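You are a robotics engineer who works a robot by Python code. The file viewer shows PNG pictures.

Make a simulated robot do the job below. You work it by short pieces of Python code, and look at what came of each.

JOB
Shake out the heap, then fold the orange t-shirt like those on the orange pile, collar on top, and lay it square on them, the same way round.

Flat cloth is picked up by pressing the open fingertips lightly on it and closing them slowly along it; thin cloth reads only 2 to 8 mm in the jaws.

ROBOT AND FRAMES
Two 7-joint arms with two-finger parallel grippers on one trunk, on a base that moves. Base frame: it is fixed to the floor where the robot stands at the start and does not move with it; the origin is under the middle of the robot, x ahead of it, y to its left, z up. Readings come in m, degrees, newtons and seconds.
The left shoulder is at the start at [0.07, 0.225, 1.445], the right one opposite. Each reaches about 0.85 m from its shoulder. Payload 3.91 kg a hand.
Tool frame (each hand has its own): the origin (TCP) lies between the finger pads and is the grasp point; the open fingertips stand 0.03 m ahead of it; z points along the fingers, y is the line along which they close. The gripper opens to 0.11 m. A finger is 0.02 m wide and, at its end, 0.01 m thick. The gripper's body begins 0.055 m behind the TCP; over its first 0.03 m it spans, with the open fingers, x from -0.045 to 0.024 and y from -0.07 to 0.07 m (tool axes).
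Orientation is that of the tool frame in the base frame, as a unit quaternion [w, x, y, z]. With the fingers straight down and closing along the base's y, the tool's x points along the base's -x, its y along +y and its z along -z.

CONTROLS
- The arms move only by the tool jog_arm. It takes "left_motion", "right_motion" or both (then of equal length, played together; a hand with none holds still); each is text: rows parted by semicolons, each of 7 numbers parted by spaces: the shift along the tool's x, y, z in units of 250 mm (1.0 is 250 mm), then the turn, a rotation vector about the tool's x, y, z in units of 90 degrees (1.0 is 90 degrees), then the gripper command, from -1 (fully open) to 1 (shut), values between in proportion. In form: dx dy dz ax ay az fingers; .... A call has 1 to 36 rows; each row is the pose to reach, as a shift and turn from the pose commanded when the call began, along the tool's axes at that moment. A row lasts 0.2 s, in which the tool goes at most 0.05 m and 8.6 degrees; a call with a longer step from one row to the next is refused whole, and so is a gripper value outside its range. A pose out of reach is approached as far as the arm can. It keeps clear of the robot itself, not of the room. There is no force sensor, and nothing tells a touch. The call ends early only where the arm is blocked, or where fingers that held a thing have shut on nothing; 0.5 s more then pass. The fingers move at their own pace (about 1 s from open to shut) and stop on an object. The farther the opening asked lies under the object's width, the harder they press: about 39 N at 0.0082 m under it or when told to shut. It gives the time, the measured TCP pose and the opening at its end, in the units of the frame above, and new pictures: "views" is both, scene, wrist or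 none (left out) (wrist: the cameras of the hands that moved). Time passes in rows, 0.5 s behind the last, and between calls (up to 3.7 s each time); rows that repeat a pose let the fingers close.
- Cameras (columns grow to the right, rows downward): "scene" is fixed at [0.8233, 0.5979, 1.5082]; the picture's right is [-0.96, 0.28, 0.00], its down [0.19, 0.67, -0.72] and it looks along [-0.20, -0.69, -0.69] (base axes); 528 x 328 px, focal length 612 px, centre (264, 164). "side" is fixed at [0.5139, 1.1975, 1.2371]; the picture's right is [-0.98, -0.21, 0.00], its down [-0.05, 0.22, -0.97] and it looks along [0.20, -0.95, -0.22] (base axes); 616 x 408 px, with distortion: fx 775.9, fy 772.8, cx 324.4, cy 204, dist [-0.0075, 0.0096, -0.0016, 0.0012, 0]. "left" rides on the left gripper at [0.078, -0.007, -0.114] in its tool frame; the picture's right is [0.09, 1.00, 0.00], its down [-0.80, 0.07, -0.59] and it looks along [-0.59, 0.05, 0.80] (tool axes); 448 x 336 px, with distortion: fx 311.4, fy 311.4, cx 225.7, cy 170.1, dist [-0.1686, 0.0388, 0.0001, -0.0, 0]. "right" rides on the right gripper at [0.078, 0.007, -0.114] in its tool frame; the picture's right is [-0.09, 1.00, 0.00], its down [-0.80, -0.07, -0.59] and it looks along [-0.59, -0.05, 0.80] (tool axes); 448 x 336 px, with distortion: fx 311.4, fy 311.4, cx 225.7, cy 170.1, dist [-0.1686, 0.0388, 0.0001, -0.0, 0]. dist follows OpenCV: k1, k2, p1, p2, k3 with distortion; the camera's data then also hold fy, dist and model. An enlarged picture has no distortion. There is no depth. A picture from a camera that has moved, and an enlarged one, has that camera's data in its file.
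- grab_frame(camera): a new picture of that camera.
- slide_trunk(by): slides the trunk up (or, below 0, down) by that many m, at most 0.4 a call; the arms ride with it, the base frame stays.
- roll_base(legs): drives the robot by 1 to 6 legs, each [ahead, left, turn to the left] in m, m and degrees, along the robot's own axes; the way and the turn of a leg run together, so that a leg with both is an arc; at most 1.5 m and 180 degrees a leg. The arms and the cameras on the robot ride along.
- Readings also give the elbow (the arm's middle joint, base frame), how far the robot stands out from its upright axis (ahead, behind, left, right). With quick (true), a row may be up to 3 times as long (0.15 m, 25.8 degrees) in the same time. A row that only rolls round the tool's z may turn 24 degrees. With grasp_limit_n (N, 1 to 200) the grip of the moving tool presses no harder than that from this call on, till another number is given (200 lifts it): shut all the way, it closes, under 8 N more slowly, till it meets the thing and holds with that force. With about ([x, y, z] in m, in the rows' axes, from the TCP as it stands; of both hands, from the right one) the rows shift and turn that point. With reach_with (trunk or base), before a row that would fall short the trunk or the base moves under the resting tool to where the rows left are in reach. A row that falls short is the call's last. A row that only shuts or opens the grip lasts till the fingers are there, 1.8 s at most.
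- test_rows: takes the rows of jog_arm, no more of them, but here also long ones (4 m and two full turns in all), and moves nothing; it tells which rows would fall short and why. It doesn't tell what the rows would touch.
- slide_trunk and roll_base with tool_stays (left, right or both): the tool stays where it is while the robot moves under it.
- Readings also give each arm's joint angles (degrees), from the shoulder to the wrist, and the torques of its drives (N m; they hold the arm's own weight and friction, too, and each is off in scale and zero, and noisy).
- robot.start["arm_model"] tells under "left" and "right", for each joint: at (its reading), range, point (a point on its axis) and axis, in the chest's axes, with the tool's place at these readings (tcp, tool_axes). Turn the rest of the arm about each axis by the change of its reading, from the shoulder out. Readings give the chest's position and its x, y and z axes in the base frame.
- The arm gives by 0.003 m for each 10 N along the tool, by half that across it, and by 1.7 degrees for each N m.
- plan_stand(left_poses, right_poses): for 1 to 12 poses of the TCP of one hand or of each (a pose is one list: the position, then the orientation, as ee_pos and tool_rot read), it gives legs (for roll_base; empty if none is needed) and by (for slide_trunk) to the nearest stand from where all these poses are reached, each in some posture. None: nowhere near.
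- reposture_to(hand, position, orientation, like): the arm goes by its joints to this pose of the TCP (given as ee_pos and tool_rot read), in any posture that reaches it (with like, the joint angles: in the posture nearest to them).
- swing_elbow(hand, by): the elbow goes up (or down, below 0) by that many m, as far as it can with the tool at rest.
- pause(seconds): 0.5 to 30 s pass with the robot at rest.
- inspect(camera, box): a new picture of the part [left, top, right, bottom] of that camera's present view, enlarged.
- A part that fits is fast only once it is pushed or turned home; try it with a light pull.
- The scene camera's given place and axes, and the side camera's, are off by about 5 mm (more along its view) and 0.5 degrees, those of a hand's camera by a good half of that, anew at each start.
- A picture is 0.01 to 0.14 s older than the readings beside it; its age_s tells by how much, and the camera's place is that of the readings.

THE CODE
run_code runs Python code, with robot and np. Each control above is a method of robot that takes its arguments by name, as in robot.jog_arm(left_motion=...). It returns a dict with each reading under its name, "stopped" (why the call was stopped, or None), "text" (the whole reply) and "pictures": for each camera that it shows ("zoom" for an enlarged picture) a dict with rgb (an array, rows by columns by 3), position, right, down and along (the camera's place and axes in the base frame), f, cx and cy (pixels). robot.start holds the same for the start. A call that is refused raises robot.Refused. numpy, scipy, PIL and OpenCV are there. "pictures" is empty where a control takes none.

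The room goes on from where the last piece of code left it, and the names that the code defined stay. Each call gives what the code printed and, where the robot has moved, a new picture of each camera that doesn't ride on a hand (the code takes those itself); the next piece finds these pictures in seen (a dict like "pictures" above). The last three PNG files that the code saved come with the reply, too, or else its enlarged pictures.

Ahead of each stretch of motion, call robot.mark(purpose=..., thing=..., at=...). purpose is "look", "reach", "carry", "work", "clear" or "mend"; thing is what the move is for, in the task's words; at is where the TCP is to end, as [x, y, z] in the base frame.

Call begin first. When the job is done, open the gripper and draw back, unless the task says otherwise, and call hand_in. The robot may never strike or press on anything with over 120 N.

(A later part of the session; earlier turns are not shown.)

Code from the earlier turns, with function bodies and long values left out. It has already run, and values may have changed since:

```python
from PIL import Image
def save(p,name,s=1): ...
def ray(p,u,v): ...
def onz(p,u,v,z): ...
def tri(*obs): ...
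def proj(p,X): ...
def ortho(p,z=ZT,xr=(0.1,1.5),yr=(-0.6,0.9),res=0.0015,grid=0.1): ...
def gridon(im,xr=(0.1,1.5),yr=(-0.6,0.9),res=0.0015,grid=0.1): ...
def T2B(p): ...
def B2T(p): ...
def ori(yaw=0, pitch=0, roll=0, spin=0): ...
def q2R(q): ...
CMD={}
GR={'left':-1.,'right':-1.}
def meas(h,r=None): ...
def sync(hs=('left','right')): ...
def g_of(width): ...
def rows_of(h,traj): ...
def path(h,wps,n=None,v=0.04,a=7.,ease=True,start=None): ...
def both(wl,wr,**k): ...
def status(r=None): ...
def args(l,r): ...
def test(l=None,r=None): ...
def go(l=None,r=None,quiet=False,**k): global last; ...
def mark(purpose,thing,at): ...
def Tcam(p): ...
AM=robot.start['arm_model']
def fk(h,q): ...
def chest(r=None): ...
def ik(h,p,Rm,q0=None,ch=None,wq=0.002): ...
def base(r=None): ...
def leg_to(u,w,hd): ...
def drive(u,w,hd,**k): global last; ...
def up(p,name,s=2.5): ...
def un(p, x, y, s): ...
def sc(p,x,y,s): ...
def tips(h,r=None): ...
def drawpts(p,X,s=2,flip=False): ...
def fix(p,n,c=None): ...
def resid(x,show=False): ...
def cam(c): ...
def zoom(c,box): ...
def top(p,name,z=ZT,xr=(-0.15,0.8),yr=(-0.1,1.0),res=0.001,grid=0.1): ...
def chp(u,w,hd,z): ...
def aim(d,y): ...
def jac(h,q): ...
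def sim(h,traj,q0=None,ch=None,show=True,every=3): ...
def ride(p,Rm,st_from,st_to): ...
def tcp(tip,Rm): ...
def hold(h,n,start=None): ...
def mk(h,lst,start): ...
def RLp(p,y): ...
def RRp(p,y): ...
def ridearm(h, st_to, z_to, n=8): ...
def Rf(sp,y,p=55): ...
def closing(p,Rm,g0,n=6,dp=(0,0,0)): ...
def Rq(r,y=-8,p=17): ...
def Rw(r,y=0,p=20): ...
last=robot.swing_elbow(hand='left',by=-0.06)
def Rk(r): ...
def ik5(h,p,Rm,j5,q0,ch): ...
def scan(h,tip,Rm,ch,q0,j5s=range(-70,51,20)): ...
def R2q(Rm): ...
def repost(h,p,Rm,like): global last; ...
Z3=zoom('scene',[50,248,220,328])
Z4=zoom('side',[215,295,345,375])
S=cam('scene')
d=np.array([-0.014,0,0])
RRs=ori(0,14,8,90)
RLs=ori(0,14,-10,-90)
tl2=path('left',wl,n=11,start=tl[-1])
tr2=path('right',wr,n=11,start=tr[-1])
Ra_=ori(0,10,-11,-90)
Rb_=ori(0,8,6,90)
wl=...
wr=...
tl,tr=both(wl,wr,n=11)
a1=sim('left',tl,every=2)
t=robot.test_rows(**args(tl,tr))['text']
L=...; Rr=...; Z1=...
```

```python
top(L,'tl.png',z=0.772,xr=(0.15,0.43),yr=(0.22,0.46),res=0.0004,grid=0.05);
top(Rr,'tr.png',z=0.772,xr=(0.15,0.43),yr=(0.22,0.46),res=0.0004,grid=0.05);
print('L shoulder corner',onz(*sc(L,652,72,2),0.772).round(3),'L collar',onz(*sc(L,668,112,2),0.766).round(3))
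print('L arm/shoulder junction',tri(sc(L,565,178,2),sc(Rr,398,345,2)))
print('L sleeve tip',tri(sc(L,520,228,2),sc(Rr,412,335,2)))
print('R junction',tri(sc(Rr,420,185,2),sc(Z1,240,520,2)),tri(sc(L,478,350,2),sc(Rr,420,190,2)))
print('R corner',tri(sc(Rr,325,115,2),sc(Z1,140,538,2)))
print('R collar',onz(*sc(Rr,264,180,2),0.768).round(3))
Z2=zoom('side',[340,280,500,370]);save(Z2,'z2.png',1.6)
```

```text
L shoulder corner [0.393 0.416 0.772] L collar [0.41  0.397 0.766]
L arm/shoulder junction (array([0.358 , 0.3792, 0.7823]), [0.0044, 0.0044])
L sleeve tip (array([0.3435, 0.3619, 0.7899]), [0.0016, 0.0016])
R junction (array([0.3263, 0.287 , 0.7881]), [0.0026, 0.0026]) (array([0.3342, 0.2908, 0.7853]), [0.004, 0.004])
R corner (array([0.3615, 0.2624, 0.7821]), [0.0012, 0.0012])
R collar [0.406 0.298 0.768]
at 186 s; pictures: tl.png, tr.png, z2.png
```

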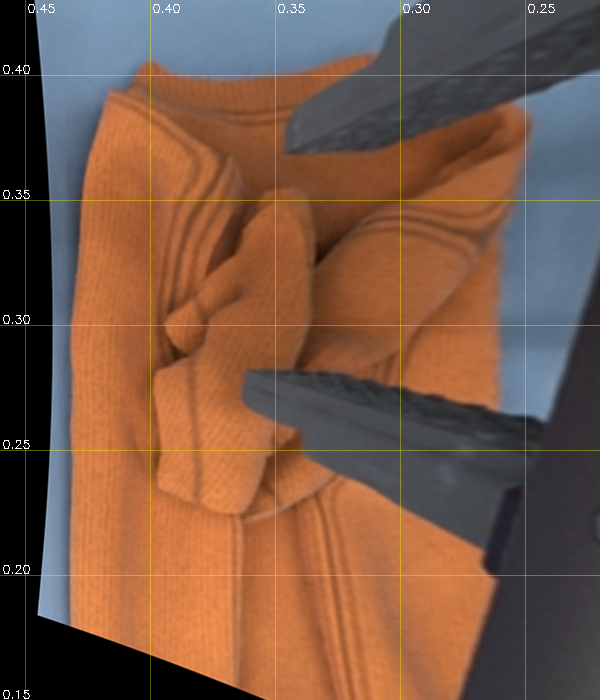

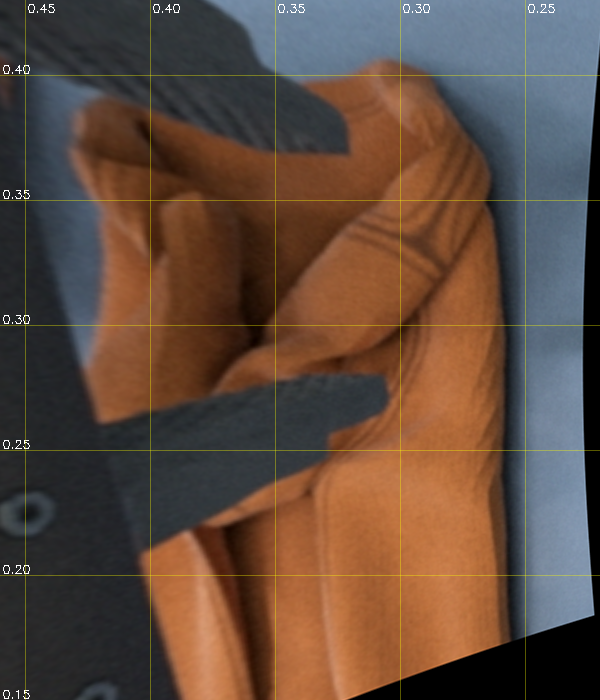

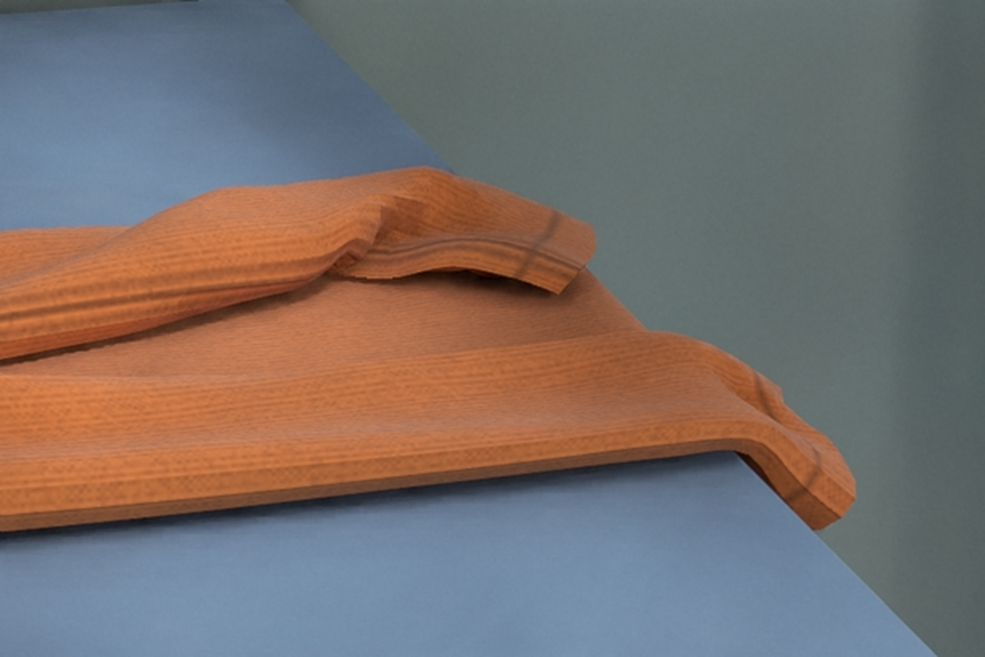

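```python
def RLp(p,r=-8,y=0): return ori(y,p,r,-90)
def RRp(p,r=7,y=0): return ori(y,p,r,90)
def clear(h,q,ch):
    a,b,pts=fk(h,q);P=[pts[3]+(pts[4]-pts[3])*s for s in np.linspace(0,1,6)]+[pts[5],pts[6],a-0.1*b[:,2]]
    def box(p,lo,hi): return np.linalg.norm(np.maximum(np.maximum(np.array(lo)-p,p-np.array(hi)),0))
    return min(box(p,(-0.1,-0.09,-1.2),(0.085,0.09,0)) for p in P),min(box(p,(-0.05,-0.12,-0.21),(0.195,0.12,0.1)) for p in P)
def run(h,q,segs,show=True):
    for name,tr,chs in segs:
        out=[]
        for k,x in enumerate(tr):
            c=chs[k] if isinstance(chs,list) else chs
            o=sim(h,[x],q0=q,ch=c,show=False)[0];q=o[0];out.append((o,clear(h,q,c)))
        if show: print(h,name,'q',q.round(0),'elbow w',round(min(o[0][1][1] for o in out),2),round(max(o[0][1][1] for o in out),2),'J2min',round(min(o[0][0][1] for o in out)),'J5',round(min(o[0][0][4] for o in out)),round(max(o[0][0][4] for o in out)),'J6min',round(min(o[0][0][5] for o in out)),'err',round(max(o[0][3] for o in out),3),'col/chest',round(min(o[1][0] for o in out),3),round(min(o[1][1] for o in out),3))
    return q
def plan(h,q,zc,b1,st0=(-0.207,0.4306,-4.2)):
    Rf,w=(RLp,0.41) if h=='left' else (RRp,0.282)
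    def W(u,z,p): return (tcp((u,w,z),Rf(p)),Rf(p),0)
    c0=chp(*st0,zc);c1=chp(*b1,zc)
    s0=W(0.385,0.79,-2)
    if not isinstance(q,np.ndarray):
        q,e,el=ik5(h,s0[0],s0[1],q,[30,2,-38,53,-30,-53,-23] if h=='left' else [21,5,-14,60,-30,-59,-53],c0);print(h,'start',q.round(0),round(e,3),el.round(2))
    A=path(h,[W(0.385,0.764,-3),W(0.36,0.764,-3)],start=s0)
    B=path(h,[W(0.30,0.85,10),W(0.22,0.93,28)],start=A[-1])
    n=10;chs=[chp(*(np.array(st0)+(np.array(b1)-st0)*(k+1)/n),zc) for k in range(n)]
    C=path(h,[W(0.16,0.955,38),W(0.07,0.90,60),W(-0.005,0.79,82)],start=B[-1])
    E=path(h,[W(-0.05,0.74,90),W(0.005,0.765,90)],start=C[-1])
    return run(h,q,[('grasp',A,c0),('lift',B,c0),('base',[B[-1]]*n,chs),('down',C,c1),('regrasp',E,c1)])
for zc in (1.27,1.22):
    print('---',zc)
    for j5 in (-45,-25): plan('left',j5,zc,(-0.50,0.42,-4.2))
    plan('right',-33,zc,(-0.50,0.42,-4.2))
```

```text
--- 1.27
left start [ 41.  -9.  -7.  42. -45. -81. -29.] 0.0 [0.09 0.58 1.06]
left grasp q [ 37.  -9.  -9.  45. -46. -80. -28.] elbow w 0.58 0.59 J2min -9 J5 -46 -40 J6min -80 err 0.0 col/chest 0.194 0.087
left lift q [  1.  -1. -25. 120. -63. -97.  -2.] elbow w 0.58 0.63 J2min -12 J5 -63 -49 J6min -97 err 0.0 col/chest 0.085 0.044
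left base q [ 50.   2. -27.  56. -45. -65. -19.] elbow w 0.62 0.63 J2min -3 J5 -63 -45 J6min -96 err 0.0 col/chest 0.118 0.059
left down q [  32.   12. -118.   65.   83.  -39.  -39.] elbow w 0.63 0.77 J2min 4 J5 -46 83 J6min -70 err 0.0 col/chest 0.128 0.137
left regrasp q [ 18.   3. -99.  42.  78. -15. -35.] elbow w 0.61 0.67 J2min 0 J5 78 83 J6min -32 err 0.0 col/chest 0.062 0.117
left start [ 36. -12.  -5.  49. -25. -86. -49.] 0.0 [0.06 0.57 1.05]
left grasp q [ 32. -12.  -7.  51. -25. -85. -48.] elbow w 0.57 0.57 J2min -12 J5 -25 -23 J6min -85 err 0.0 col/chest 0.168 0.066
left lift q [  3.  10. -35. 123. -29. -94. -22.] elbow w 0.57 0.69 J2min -12 J5 -30 -27 J6min -94 err 0.0 col/chest 0.097 0.051
left base q [ 44.  -3. -19.  60. -27. -72. -42.] elbow w 0.6 0.67 J2min -3 J5 -31 -27 J6min -93 err 0.0 col/chest 0.147 0.059
left down q [  31.   12. -116.   65.   82.  -38.  -40.] elbow w 0.61 0.77 J2min -2 J5 -27 82 J6min -75 err 0.0 col/chest 0.127 0.119
left regrasp q [ 18.   3. -99.  42.  78. -15. -35.] elbow w 0.61 0.67 J2min 0 J5 78 83 J6min -32 err 0.0 col/chest 0.062 0.117
right start [ 37.  -6.   1.  49. -33. -88. -58.] 0.0 [0.05 0.22 1.05]
right grasp q [ 32.  -6.   1.  52. -34. -87. -57.] elbow w 0.21 0.22 J2min -6 J5 -34 -31 J6min -87 err 0.0 col/chest 0.19 0.094
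right lift q [-12. -14.   2. 129. -52. -91. -52.] elbow w 0.22 0.28 J2min -15 J5 -52 -36 J6min -98 err 0.0 col/chest 0.058 0.061
right base q [ 44.  -2. -10.  59. -32. -71. -53.] elbow w 0.19 0.27 J2min -13 J5 -50 -32 J6min -91 err 0.0 col/chest 0.069 0.066
right down q [ -4.  25. -55.  84.  43.   6. -60.] elbow w 0.04 0.18 J2min -1 J5 -35 43 J6min -73 err 0.0 col/chest 0.141 0.12
right regrasp q [ -1.  17. -54.  65.  47.  21. -56.] elbow w 0.08 0.13 J2min 16 J5 45 51 J6min 10 err 0.0 col/chest 0.098 0.188
--- 1.22
left start [ 39. -13.   0.  52. -45. -93. -32.] 0.0 [0.07 0.57 1.01]
left grasp q [ 34. -13.  -1.  55. -46. -92. -31.] elbow w 0.57 0.57 J2min -13 J5 -46 -43 J6min -92 err 0.0 col/chest 0.174 0.066
left lift q [  -1.  -14.  -20.  124.  -63. -108.  -13.] elbow w 0.54 0.57 J2min -20 J5 -63 -48 J6min -108 err 0.0 col/chest 0.04 0.018
left base q [ 51.  -2. -18.  59. -47. -75. -23.] elbow w 0.56 0.61 J2min -15 J5 -63 -47 J6min -106 err 0.0 col/chest 0.054 0.016
left down q [  58.    1. -144.   64.   58.  -71.   -1.] elbow w 0.61 0.79 J2min -1 J5 -50 58 J6min -79 err 0.094 col/chest 0.226 0.132
left regrasp q [  33.  -11. -144.   20.   58.  -58.    6.] elbow w 0.55 0.6 J2min -14 J5 58 58 J6min -67 err 0.114 col/chest 0.115 0.054
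left start [ 35. -14.  -3.  57. -25. -95. -50.] 0.0 [0.06 0.56 1.  ]
left grasp q [ 30. -14.  -4.  61. -26. -94. -49.] elbow w 0.56 0.56 J2min -14 J5 -26 -24 J6min -94 err 0.0 col/chest 0.157 0.055
left lift q [   2.    0.  -30.  127.  -33. -103.  -27.] elbow w 0.56 0.64 J2min -15 J5 -33 -26 J6min -103 err 0.0 col/chest 0.081 0.032
left base q [ 46.  -5. -14.  64. -28. -79. -43.] elbow w 0.59 0.63 J2min -7 J5 -33 -28 J6min -102 err 0.0 col/chest 0.115 0.047
left down q [  30.   18. -108.   80.   83.  -34.  -52.] elbow w 0.59 0.78 J2min -5 J5 -29 83 J6min -82 err 0.0 col/chest 0.122 0.11
left regrasp q [ 18.  12. -93.  64.  78. -13. -49.] elbow w 0.67 0.7 J2min 10 J5 78 83 J6min -28 err 0.0 col/chest 0.063 0.151
right start [ 37. -10.   6.  58. -33. -98. -60.] 0.0 [0.04 0.23 0.99]
right grasp q [ 31. -10.   5.  61. -34. -97. -59.] elbow w 0.23 0.24 J2min -10 J5 -34 -32 J6min -97 err 0.0 col/chest 0.176 0.078
right lift q [  -9.  -22.    1.  134.  -46. -101.  -62.] elbow w 0.24 0.31 J2min -22 J5 -46 -35 J6min -107 err 0.0 col/chest 0.024 0.027
right base q [ 46.  -5.  -5.  63. -31. -79. -57.] elbow w 0.2 0.3 J2min -21 J5 -45 -31 J6min -101 err 0.0 col/chest 0.03 0.031
right down q [ -5.  31. -55.  95.  43.  -1. -64.] elbow w 0.03 0.2 J2min -5 J5 -35 43 J6min -82 err 0.0 col/chest 0.145 0.101
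right regrasp q [ -2.  24. -55.  80.  47.  13. -60.] elbow w 0.06 0.09 J2min 24 J5 45 51 J6min 3 err 0.0 col/chest 0.101 0.185
at 186 s; pictures: none, as the robot has not moved
```

```python
import time
_M={}
for h in('left','right'):
    ax=np.array(AM[h]['axis'],float);ax/=np.linalg.norm(ax,axis=1)[:,None]
    K=np.array([[[0,-a[2],a[1]],[a[2],0,-a[0]],[-a[1],a[0],0]] for a in ax])
    _M[h]=(ax,np.array(AM[h]['point'],float),K,K@K,np.array(AM[h]['at'],float),np.array(AM[h]['tcp'],float),np.array(AM[h]['tool_axes'],float).T)
I3=np.eye(3)
def fkj(h,q):
    ax,P,K,K2,at,t0,T0=_M[h];d=np.radians(np.asarray(q,float)-at)
    Ri=I3+np.sin(d)[:,None,None]*K+(1-np.cos(d))[:,None,None]*K2
    Rm=I3;t=np.zeros(3);pts=np.empty((7,3));A=np.empty((7,3))
    for i in range(7):
        pts[i]=Rm@P[i]+t;A[i]=Rm@ax[i];Rm=Rm@Ri[i];t=pts[i]-Rm@P[i]
    return Rm@t0+t,Rm@T0,pts,A
def fk(h,q): return fkj(h,q)[:3]
def jac(h,q):
    p,Rm,pts,A=fkj(h,q);return p,Rm,np.vstack([np.cross(A,p-pts).T,A.T])
def stats(h,q,segs):
    rec=[]
    for name,tr,chs in segs:
        for k,x in enumerate(tr):
            c=chs[k] if isinstance(chs,list) else chs
            o=sim(h,[x],q0=q,ch=c,show=False)[0];q=o[0];cl=clear(h,q,c);rec.append((*q,o[1][1],o[3],*cl))
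    return np.array(rec)
def pen(h,r):
    j6lim=np.where(np.abs(r[:,6])<45,-85,-97)
    return (np.maximum(0.14-r[:,7],0).max()*300+np.maximum(np.abs(r[:,4])-68,0).max()+np.maximum(-8-r[:,1],0).max()+np.maximum(j6lim-r[:,5],0).max()
      +r[:,8].max()*2000+np.maximum(0.09-r[:,9],0).max()*300+np.maximum(0.07-r[:,10],0).max()*300+np.maximum(25-r[:,3],0).max()+np.maximum(r[:,3]-132,0).max())
UZ=np.array([(0.36,0.764),(0.315,0.83),(0.27,0.88),(0.22,0.925),(0.16,0.95),(0.08,0.90),(-0.005,0.795)])
def segs_of(h,X):
    zc,u0,ks,u1,w1,h1,rl,rr,pe,pm=X[:10];ks=int(ks)
    Rf,w,r=(RLp,0.41,rl) if h=='left' else (RRp,0.282,rr)
    def W(u,z,p): return (tcp((u,w,z),Rf(p,r)),Rf(p,r),0)
    st0=(u0,0.4306,-4.2);b1=(u1,w1,h1);c0=chp(*st0,zc);c1=chp(*b1,zc)
    ps=np.interp(range(7),[0,3,6],[-3,pm,pe])
    s0=W(0.385,0.79,-2)
    A=[W(0.385,0.764,-3),W(0.36,0.764,-3)]
    B=path(h,[W(*UZ[i],ps[i]) for i in range(1,ks+1)],start=A[-1],ease=False,v=0.05)
    n=5;chs=[chp(*(np.array(st0)+(np.array(b1)-st0)*(k+1)/n),zc) for k in range(n)]
    C=path(h,[W(*UZ[i],ps[i]) for i in range(ks+1,7)],start=B[-1],ease=False,v=0.05)
    st=(CMD[h][0]+[u0+0.207,0,zc-1.3375],CMD[h][1],0)
    return [('in',path(h,[s0],start=st,ease=False),c0),('grasp',A,c0),('lift',B,c0),('base',[B[-1]]*n,chs),('down',C,c1)]
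Q0={h:np.array(last[h+'_joint angles'],float) for h in('left','right')}
def cost(X): return sum(pen(h,stats(h,Q0[h],segs_of(h,X))) for h in Q0)
lo=np.array([1.26,-0.207,2,-0.55,0.40,-15,-18,-2,55,20]);hi=np.array([1.3375,-0.14,3.99,-0.36,0.52,5,-6,10,75,40])
rng=np.random.default_rng(0);t0=time.time();res=[]
while time.time()-t0<25:
    X=lo+(hi-lo)*rng.random(10);res.append((cost(X),X))
res.sort(key=lambda x:x[0]);print(len(res))
c,X=res[0]
while time.time()-t0<55:
    Y=np.clip(X+(hi-lo)*0.12*rng.standard_normal(10),lo,hi);cy=cost(Y)
    if cy<c: c,X=cy,Y
print(c,X.round(3))
for h in Q0: run(h,Q0[h],segs_of(h,X))
```

```text
318
5.960242710763765e-09 [  1.33   -0.143   2.447  -0.383   0.459  -1.328 -14.69   10.     55.
  35.4  ]
left in q [ 45.   8. -51.  46. -67. -35.  15.] elbow w 0.66 0.7 J2min 8 J5 -67 -65 J6min -46 err 0.0 col/chest 0.257 0.158
left grasp q [ 41.   8. -52.  48. -65. -35.  15.] elbow w 0.64 0.66 J2min 5 J5 -65 -63 J6min -35 err 0.0 col/chest 0.249 0.147
left lift q [ 25.  32. -59. 110. -53. -61.  29.] elbow w 0.71 0.78 J2min 16 J5 -66 -53 J6min -61 err 0.0 col/chest 0.234 0.127
left base q [ 53.   5. -56.  49. -48. -39.   4.] elbow w 0.68 0.77 J2min 5 J5 -55 -48 J6min -57 err 0.0 col/chest 0.256 0.151
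left down q [  53.    6. -146.   88.   57.  -69.   -1.] elbow w 0.69 0.81 J2min 6 J5 -44 57 J6min -69 err 0.0 col/chest 0.105 0.102
right in q [ 22.  -7.   3.  61. -30. -85. -64.] elbow w 0.22 0.23 J2min -7 J5 -33 -30 J6min -85 err 0.0 col/chest 0.12 0.092
right grasp q [ 19.  -6.   2.  62. -31. -83. -63.] elbow w 0.22 0.22 J2min -6 J5 -31 -29 J6min -83 err 0.0 col/chest 0.142 0.095
right lift q [-17.  -1.  -2. 117. -37. -75. -57.] elbow w 0.21 0.24 J2min -8 J5 -38 -35 J6min -85 err 0.0 col/chest 0.095 0.106
right base q [ 26.  -0.   3.  68. -31. -70. -65.] elbow w 0.23 0.23 J2min -4 J5 -38 -31 J6min -77 err 0.0 col/chest 0.113 0.113
right down q [-40.  11.  -9. 106.  -1.  -9. -80.] elbow w 0.17 0.23 J2min 0 J5 -32 -1 J6min -69 err 0.0 col/chest 0.145 0.126
at 186 s; pictures: none, as the robot has not moved
```

```python
_pen=pen
def pen2(h,r): return _pen(h,r)+np.maximum(np.abs(r[:,2])-100,0).max()
def cost(X): return sum(pen2(h,stats(h,Q0[h],segs_of(h,X))) for h in Q0)+(60-X[8])*0.1+abs(X[6]+9)*0.1+abs(X[7]-7)*0.1+(1.3375-X[0])*20
lo=np.array([1.3374,-0.19,2,-0.55,0.40,-12,-18,-2,40,15]);hi=np.array([1.3375,-0.14,3.99,-0.36,0.52,5,-6,10,60,40])
t0=time.time();res=[]
while time.time()-t0<20:
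    X=lo+(hi-lo)*rng.random(10);res.append((cost(X),X))
res.sort(key=lambda x:x[0]);print(len(res))
c,X=res[0]
while time.time()-t0<55:
    Y=np.clip(X+(hi-lo)*0.1*rng.standard_normal(10),lo,hi);cy=cost(Y)
    if cy<c: c,X=cy,Y
print(c,X.round(3))
for h in Q0: run(h,Q0[h],segs_of(h,X))
```

```text
254
1.737875489469268 [  1.337  -0.144   3.673  -0.507   0.443  -3.749 -18.      9.185  58.694
  25.759]
left in q [ 44.   9. -51.  45. -65. -31.  12.] elbow w 0.66 0.7 J2min 9 J5 -65 -64 J6min -45 err 0.0 col/chest 0.257 0.16
left grasp q [ 41.   9. -52.  47. -63. -31.  12.] elbow w 0.64 0.67 J2min 5 J5 -63 -62 J6min -31 err 0.0 col/chest 0.249 0.149
left lift q [ 21.  37. -60. 124. -48. -65.  29.] elbow w 0.71 0.81 J2min 17 J5 -65 -48 J6min -65 err 0.0 col/chest 0.179 0.071
left base q [ 61.   3. -51.  34. -46. -30.  -6.] elbow w 0.65 0.79 J2min 3 J5 -56 -46 J6min -59 err 0.0 col/chest 0.245 0.139
left down q [  31.   23. -100.   77.   41.  -34.  -23.] elbow w 0.71 0.79 J2min 15 J5 -44 41 J6min -45 err 0.0 col/chest 0.179 0.155
right in q [ 23.  -6.   1.  59. -30. -84. -63.] elbow w 0.22 0.22 J2min -6 J5 -33 -30 J6min -84 err 0.0 col/chest 0.122 0.094
right grasp q [ 19.  -5.   0.  60. -30. -81. -63.] elbow w 0.21 0.22 J2min -5 J5 -30 -28 J6min -81 err 0.0 col/chest 0.147 0.097
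right lift q [-28.   4.  -5. 131. -36. -74. -53.] elbow w 0.19 0.24 J2min -8 J5 -40 -34 J6min -87 err 0.0 col/chest 0.094 0.094
right base q [ 44.  -2.  -6.  46. -24. -62. -66.] elbow w 0.21 0.23 J2min -5 J5 -39 -24 J6min -79 err 0.0 col/chest 0.111 0.1
right down q [-13.  16. -24.  88.   7. -12. -72.] elbow w 0.14 0.2 J2min 0 J5 -27 7 J6min -65 err 0.0 col/chest 0.165 0.119
at 186 s; pictures: none, as the robot has not moved
```

```python
status()
mark('reach','shoulders of the t-shirt',tcp((0.38,0.282,0.80),RRp(-2,8)))
drive(-0.147,0.4306,-4.2)
Rl_=RLp(-2,-12);Rr_=RRp(-2,7)
tl,tr=both([(tcp((0.388,0.409,0.805),Rl_),Rl_,g_of(0.048))],[(tcp((0.379,0.282,0.805),Rr_),Rr_,g_of(0.054))],n=5)
a1=sim('left',tl,every=2);a2=sim('right',tr,every=2)
t=robot.test_rows(**args(tl,tr))['text'];print(t)
if 'every row' in t and min(x[0][4] for x in a1)>-79 and min(x[1][1] for x in a2)>0.13:
    go(tl,tr)
    Rr=cam('right');save(Rr,'r.png',2);L=cam('left');save(L,'l.png',2)
    print(tips('left').round(3),tips('right').round(3))
```

```text
left tcp [0.2933 0.4047 0.8783] z [ 0.23 -0.17 -0.96] y [ 0.97 -0.    0.24] w 0.0499 elbow [0.071 0.707 1.113] q [37.5, 16.5, -55.0, 79.4, -64.5, -52.6, 28.6]
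right tcp [0.2927 0.2659 0.8789] z [ 0.24  0.14 -0.96] y [-0.97  0.   -0.24] w 0.0517 elbow [-0.106  0.223  1.041] q [4.8, -4.4, 0.2, 91.6, -34.1, -81.5, -60.7]
base [-0.207   0.4306] -4.2 chest z 1.3375 t 185.8 stopped None
left tcp [0.3538 0.405  0.8784] z [ 0.23 -0.17 -0.96] y [ 0.97 -0.    0.24] w 0.0499 elbow [0.131 0.708 1.113] q [37.5, 16.5, -55.0, 79.6, -64.5, -52.7, 28.7]
right tcp [0.3537 0.266  0.8782] z [ 0.24  0.14 -0.96] y [-0.97  0.   -0.24] w 0.0517 elbow [-0.045  0.222  1.041] q [4.8, -4.3, 0.1, 91.6, -34.1, -81.4, -60.7]
base [-0.148  0.43 ] -4.2 chest z 1.3376 t 187.5 stopped None
left 1 [ 40.  13. -53.  69. -67. -47.  25.] elbow [0.14 0.69 1.12] wrist [0.34 0.44 1.05] err 0.0
left 3 [ 46.   7. -51.  49. -69. -40.  18.] elbow [0.16 0.66 1.14] wrist [0.39 0.45 1.03] err 0.0
left 4 [ 47.   5. -51.  43. -69. -38.  16.] elbow [0.17 0.65 1.14] wrist [0.4  0.45 1.02] err 0.0
right 1 [ 11.  -5.   0.  82. -33. -84. -61.] elbow [-0.01  0.22  1.05] wrist [0.34 0.25 1.05] err 0.0
right 3 [ 19.  -6.   0.  68. -30. -87. -62.] elbow [0.03 0.22 1.06] wrist [0.38 0.25 1.03] err 0.0
right 4 [ 21.  -6.   0.  64. -30. -87. -62.] elbow [0.04 0.22 1.07] wrist [0.39 0.26 1.02] err 0.0
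every row is in reach
left tcp [0.3895 0.4151 0.8343] z [-0.03 -0.21 -0.98] y [ 1.    0.   -0.03] w 0.0467 elbow [0.167 0.651 1.141] q [46.6, 5.8, -50.7, 45.1, -69.2, -38.6, 17.3]
right tcp [0.3794 0.2786 0.8353] z [-0.04  0.12 -0.99] y [-1.    0.    0.04] w 0.0547 elbow [0.033 0.227 1.065] q [20.4, -6.2, 0.1, 65.8, -30.3, -88.1, -61.3]
base [-0.1482  0.43  ] -4.2 chest z 1.3376 t 189.2 stopped None
[[0.365 0.399 0.808]
 [0.365 0.419 0.804]
 [0.355 0.399 0.808]
 [0.355 0.419 0.804]
 [0.412 0.399 0.806]
 [0.412 0.419 0.802]
 [0.422 0.399 0.806]
 [0.422 0.419 0.802]] [[0.406 0.292 0.806]
 [0.405 0.272 0.803]
 [0.416 0.292 0.805]
 [0.415 0.272 0.803]
 [0.351 0.292 0.808]
 [0.351 0.272 0.805]
 [0.341 0.292 0.808]
 [0.341 0.272 0.806]]
at 189 s; pictures: scene, side, r.png, l.png
```

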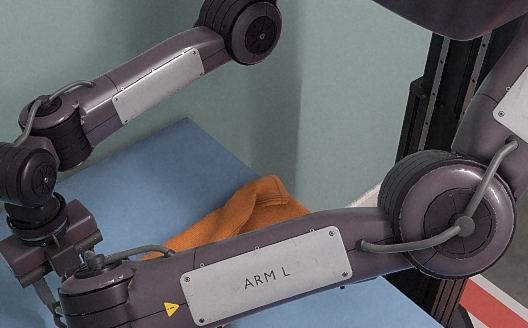

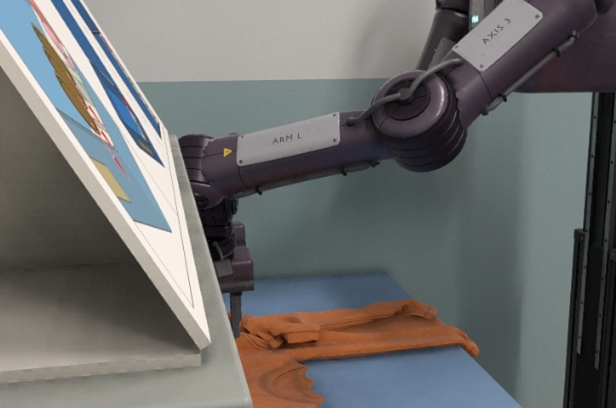

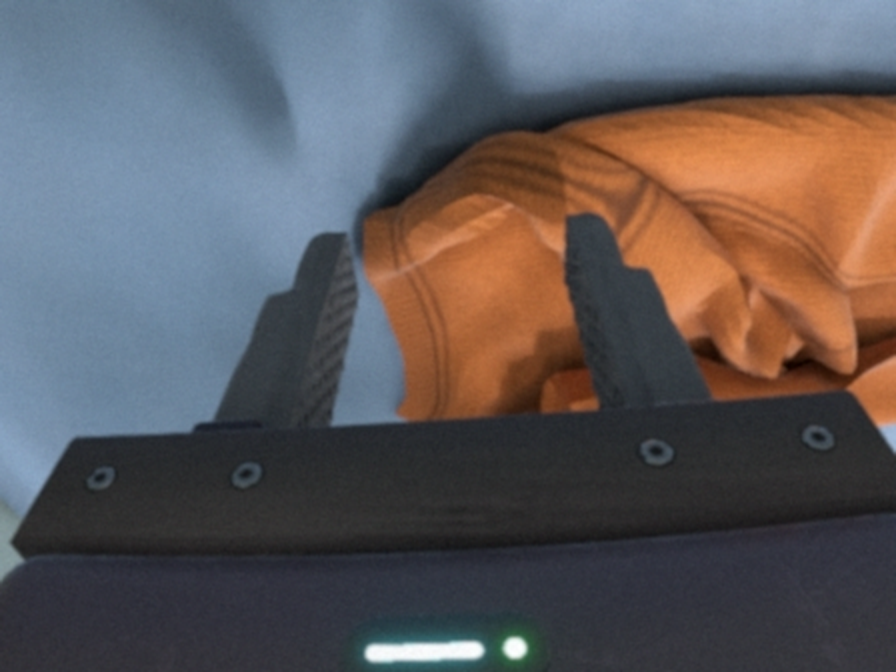

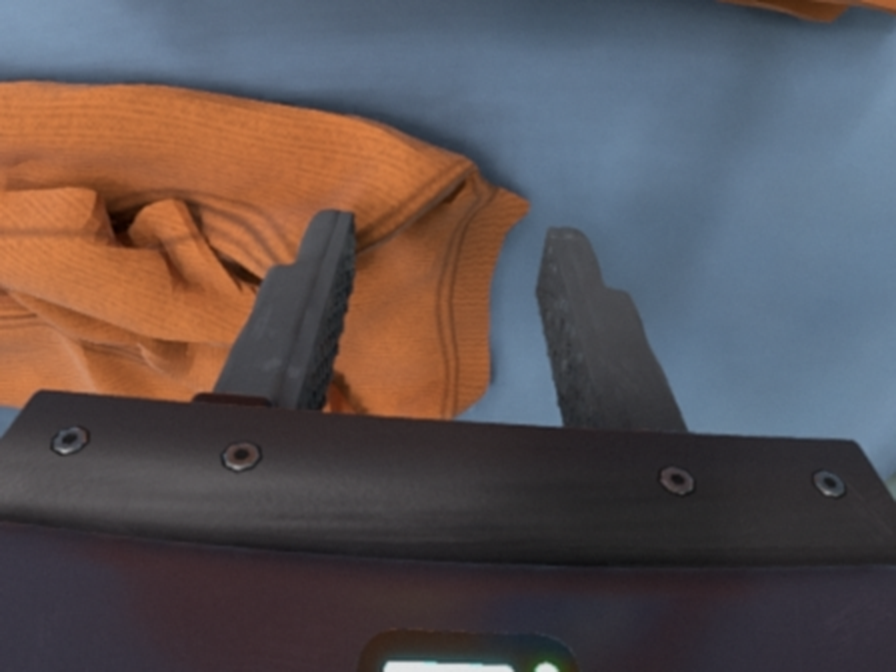

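```python
import cv2
def mapfp(p,name,z,rects,xr=(0.30,0.44),yr=(0.24,0.45),res=0.0003):
    im=np.ascontiguousarray(top(p,None,z=z,xr=xr,yr=yr,res=res,grid=0.02))
    for (u0,u1,w0,w1) in rects:
        cv2.rectangle(im,(int((yr[1]-w1)/res),int((xr[1]-u1)/res)),(int((yr[1]-w0)/res),int((xr[1]-u0)/res)),(255,0,255),2)
    Image.fromarray(im).save(name)
rc=[(0.355,0.365,0.399,0.419),(0.412,0.422,0.399,0.419),(0.341,0.351,0.272,0.292),(0.405,0.415,0.272,0.292)]
mapfp(L,'tl.png',0.768,rc);mapfp(Rr,'tr.png',0.768,rc)
```

```text
at 189 s; pictures: tl.png, tr.png
```

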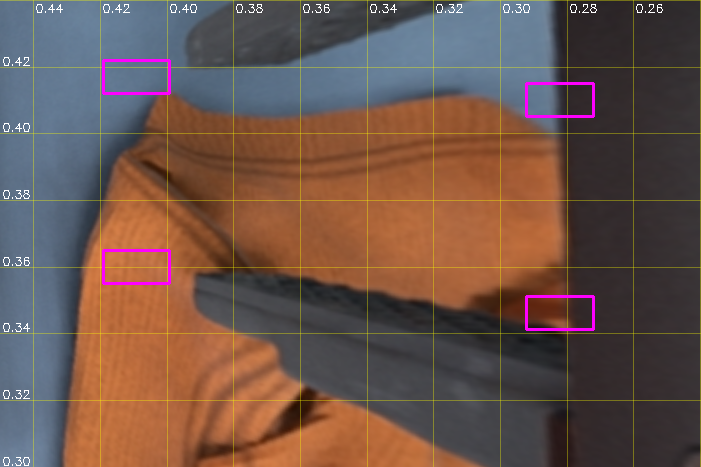

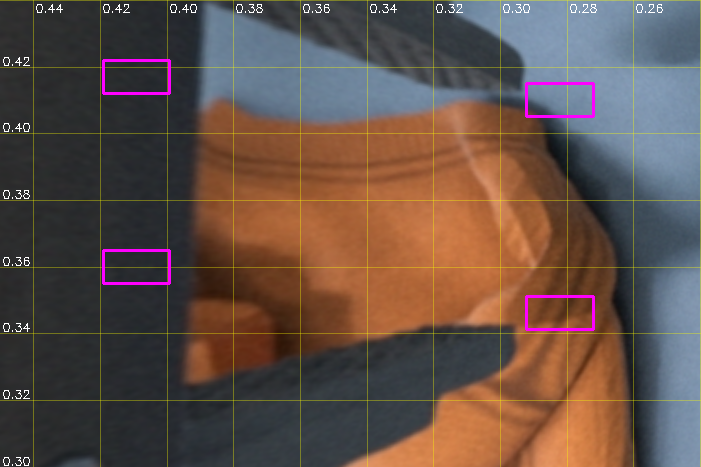

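```python
Rl_=RLp(-2.5,-11);Rr_=RRp(-2.5,7)
pl=tcp((0.391,0.409,0.765),Rl_);pr=tcp((0.384,0.282,0.7645),Rr_)
tl,tr=both([(pl,Rl_,None)],[(pr,Rr_,None)],n=4)
def closing2(p,Rm,g0,n,dp):
    gs=list(np.linspace(g0,0.9,n+1)[1:])+[1.0,1.0];dp=np.array(dp,float)
    return [(p+dp*min(1,k/n),Rm,float(g)) for k,g in enumerate(gs)]
tl+=closing2(pl,Rl_,GR['left'],6,(-0.021,0,-0.001));tr+=closing2(pr,Rr_,GR['right'],6,(-0.024,0,-0.001))
a1=sim('left',tl,every=4);a2=sim('right',tr,every=4)
t=robot.test_rows(**args(tl,tr))['text'];print(t)
if 'every row' in t:
    mark('reach','shoulders of the t-shirt',tr[-1][0])
    go(tl,tr)
    Rr=cam('right');save(Rr,'r.png',2);L=cam('left');save(L,'l.png',2)
    print(tips('left')[:,2].min(),tips('right')[:,2].min())
```

```text
left 3 [ 49.  -0. -53.  29. -61. -34.   7.] elbow [0.17 0.62 1.15] wrist [0.4  0.45 0.98] err 0.0
left 7 [ 47.   2. -53.  35. -62. -36.  10.] elbow [0.17 0.63 1.14] wrist [0.39 0.45 0.98] err 0.0
left 11 [ 45.   4. -54.  39. -63. -37.  12.] elbow [0.16 0.64 1.13] wrist [0.38 0.45 0.98] err 0.0
right 3 [ 25.  -4.  -3.  53. -27. -79. -63.] elbow [0.05 0.21 1.07] wrist [0.39 0.26 0.98] err 0.0
right 7 [ 22.  -4.  -3.  57. -28. -80. -62.] elbow [0.04 0.21 1.07] wrist [0.38 0.26 0.98] err 0.0
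right 11 [ 19.  -4.  -3.  61. -29. -81. -61.] elbow [0.03 0.22 1.06] wrist [0.37 0.26 0.98] err 0.0
every row is in reach
left tcp [0.3714 0.4144 0.7939] z [-0.04 -0.19 -0.98] y [ 1.    0.   -0.04] w 0.0035 elbow [0.158 0.643 1.131] q [44.2, 4.4, -53.4, 41.1, -63.2, -37.2, 13.0]
right tcp [0.361  0.2792 0.7952] z [-0.04  0.12 -0.99] y [-1.    0.    0.04] w 0.0041 elbow [0.023 0.216 1.06 ] q [18.3, -3.9, -2.9, 62.2, -29.4, -81.8, -60.6]
base [-0.1482  0.4299] -4.2 chest z 1.3377 t 192.7 stopped None
0.7620576884427136 0.763772749873399
at 193 s; pictures: scene, side, r.png, l.png
```

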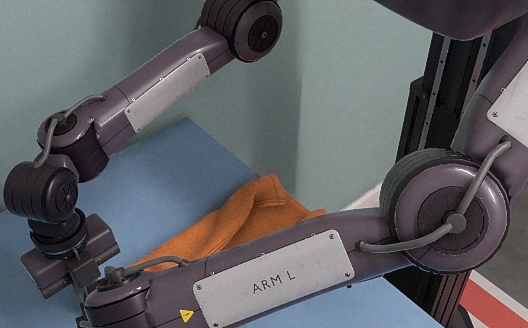

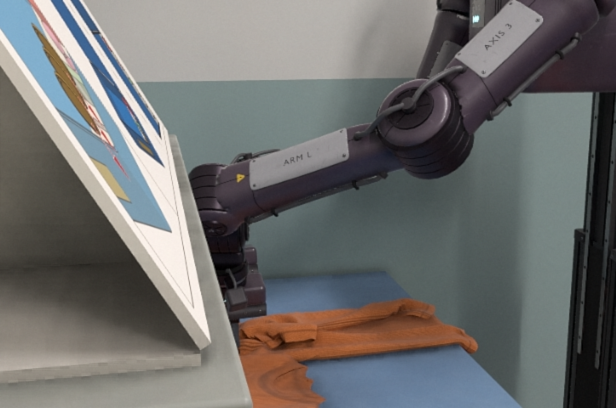

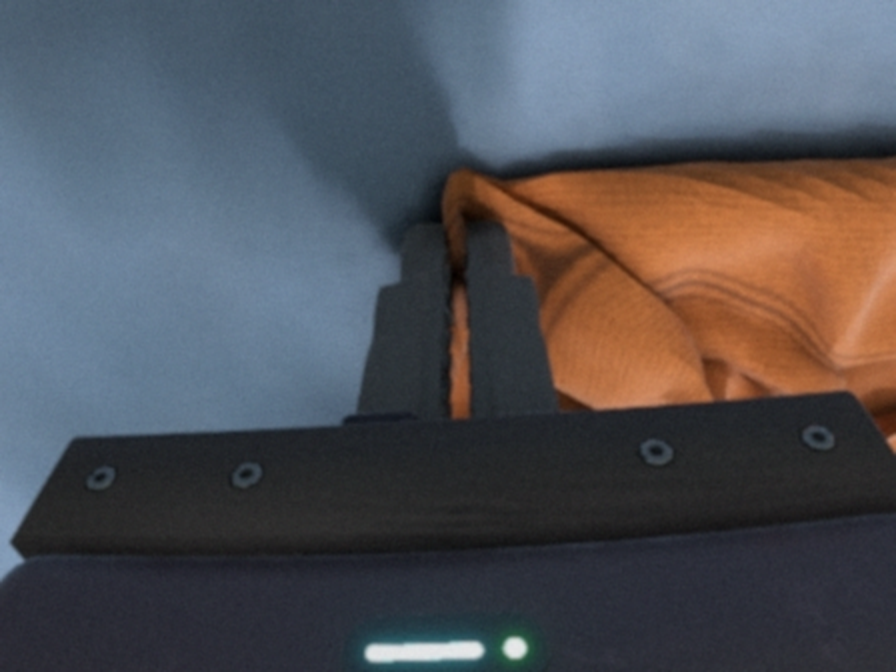

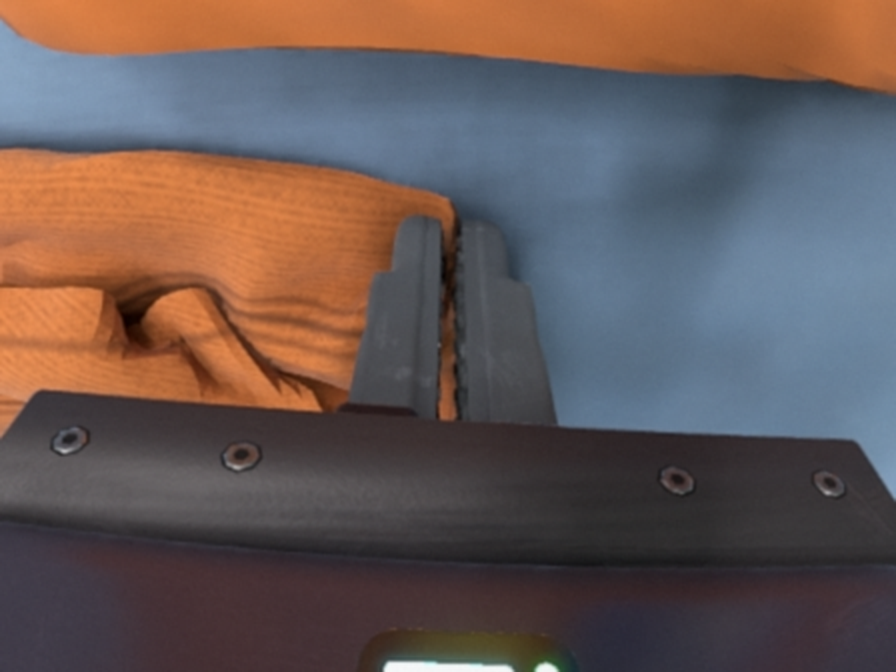

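```python
def WL(u,z,p,r,w=0.409): Rm=RLp(p,r);return (tcp((u,w,z),Rm),Rm,None)
def WR(u,z,p,r,w=0.282): Rm=RRp(p,r);return (tcp((u,w,z),Rm),Rm,None)
wl=[WL(0.35,0.795,2,-12),WL(0.315,0.835,9,-13),WL(0.27,0.883,18,-15),WL(0.225,0.925,26,-17)]
wr=[WR(0.343,0.792,2,7),WR(0.311,0.829,9,7),WR(0.268,0.875,18,8),WR(0.225,0.915,26,9)]
tl,tr=both(wl,wr,n=11)
a1=sim('left',tl,every=3);a2=sim('right',tr,every=3)
t=robot.test_rows(**args(tl,tr))['text'];print(t)
if 'every row' in t and min(x[1][1] for x in a2)>0.13:
    mark('work','t-shirt: fold the collar half over the hem half',tr[-1][0])
    go(tl,tr)
    Rr=cam('right');save(Rr,'r.png',2);L=cam('left');save(L,'l.png',2);Z2=zoom('side',[200,190,520,400]);save(Z2,'z2.png',1.8)
```

```text
left 2 [ 37.  14. -53.  68. -66. -44.  24.] elbow [0.13 0.7  1.11] wrist [0.33 0.46 1.02] err 0.0
left 5 [ 29.  24. -53.  95. -66. -53.  33.] elbow [0.09 0.75 1.1 ] wrist [0.25 0.46 1.06] err 0.0
left 8 [ 24.  32. -57. 115. -58. -62.  35.] elbow [0.07 0.79 1.1 ] wrist [0.17 0.47 1.1 ] err 0.0
left 10 [ 23.  35. -61. 123. -52. -66.  33.] elbow [0.06 0.8  1.11] wrist [0.13 0.47 1.11] err 0.0
right 2 [  8.  -4.  -2.  81. -33. -84. -59.] elbow [-0.03  0.22  1.04] wrist [0.32 0.26 1.02] err 0.0
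right 5 [ -7.  -3.  -3. 104. -36. -83. -57.] elbow [-0.11  0.22  1.04] wrist [0.24 0.25 1.06] err 0.0
right 8 [-21.   1.  -4. 122. -36. -76. -54.] elbow [-0.18  0.2   1.05] wrist [0.16 0.25 1.1 ] err 0.0
right 10 [-27.   6.  -6. 129. -34. -72. -52.] elbow [-0.21  0.18  1.06] wrist [0.13 0.25 1.11] err 0.0
every row is in reach
left tcp [0.2118 0.4188 0.9506] z [ 0.41 -0.29 -0.86] y [0.9  0.   0.43] w 0.0035 elbow [0.059 0.803 1.108] q [23.0, 35.4, -60.6, 122.8, -52.4, -65.8, 33.5]
right tcp [0.212  0.2778 0.942 ] z [ 0.43  0.16 -0.89] y [-0.9   0.   -0.44] w 0.0039 elbow [-0.214  0.182  1.064] q [-27.5, 5.9, -5.7, 129.4, -32.9, -72.0, -53.8]
base [-0.1482  0.43  ] -4.2 chest z 1.3379 t 195.7 stopped None
at 196 s; pictures: scene, side, r.png, l.png, z2.png
```

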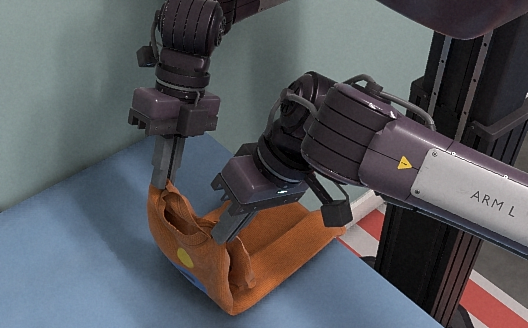

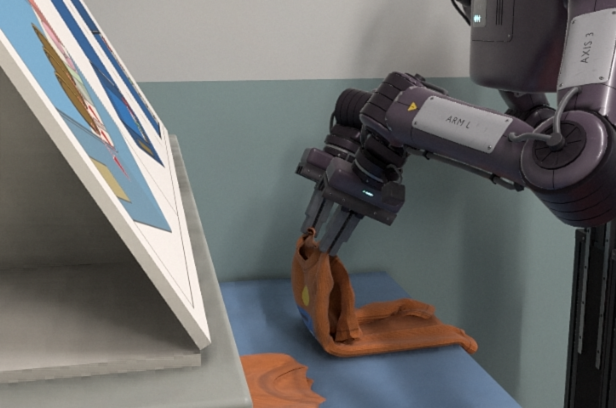

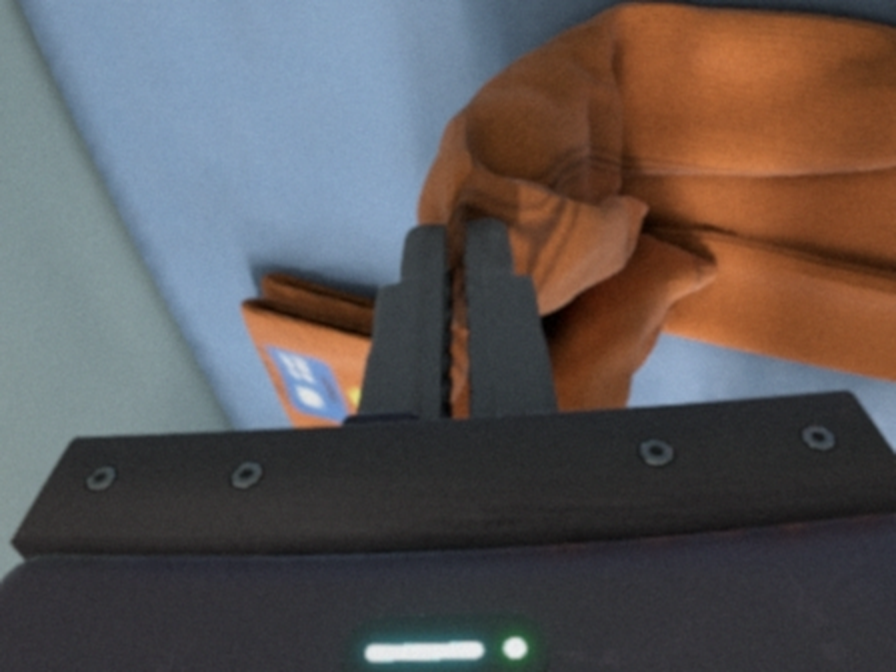

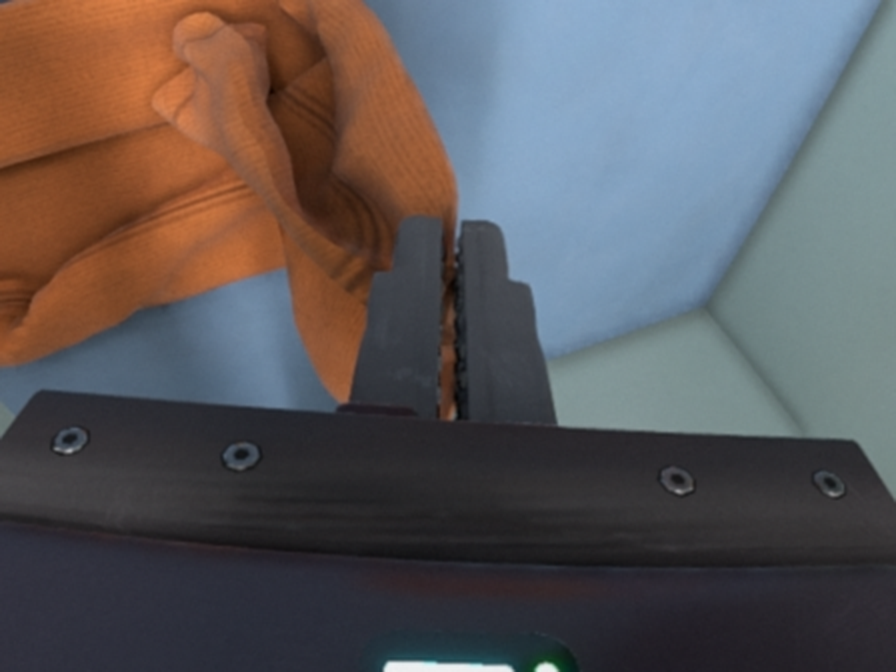

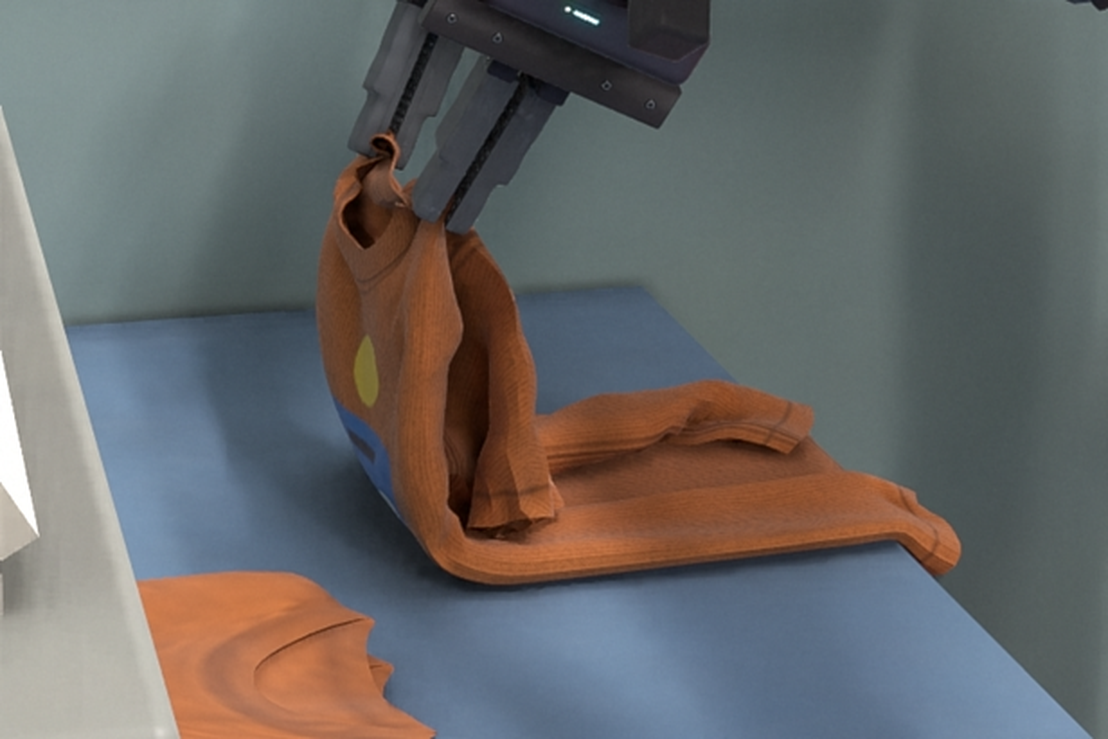

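```python
Z1=zoom('scene',[120,165,300,325]);save(Z1,'z1.png',2.4)
Z3=zoom('side',[280,215,370,285]);save(Z3,'z3.png',1.8)
# left crease polyline on plane w~0.425 from side zoom
def onw(p,x,y,w):
    o,d=ray(p,x,y);return o+d*(w-o[1])/d[1]
pl_=[(440,222,0.415),(430,270,0.42),(420,350,0.425),(420,450,0.43),(435,530,0.43),(470,568,0.43),(550,570,0.43),(720,550,0.43),(890,530,0.425),(950,562,0.42)]
P=np.array([onw(*sc(Z2,x,y,1.8),w) for x,y,w in pl_]);print(P.round(3),np.cumsum(np.linalg.norm(np.diff(P,axis=0),axis=1)).round(3))
```

```text
[[ 0.223  0.415  0.923]
 [ 0.228  0.42   0.904]
 [ 0.234  0.425  0.871]
 [ 0.235  0.43   0.828]
 [ 0.228  0.43   0.792]
 [ 0.213  0.43   0.773]
 [ 0.178  0.43   0.769]
 [ 0.101  0.43   0.77 ]
 [ 0.02   0.425  0.77 ]
 [-0.012  0.42   0.75 ]] [0.021 0.054 0.097 0.134 0.159 0.194 0.271 0.352 0.39 ]
at 196 s; pictures: z1.png, z3.png
```

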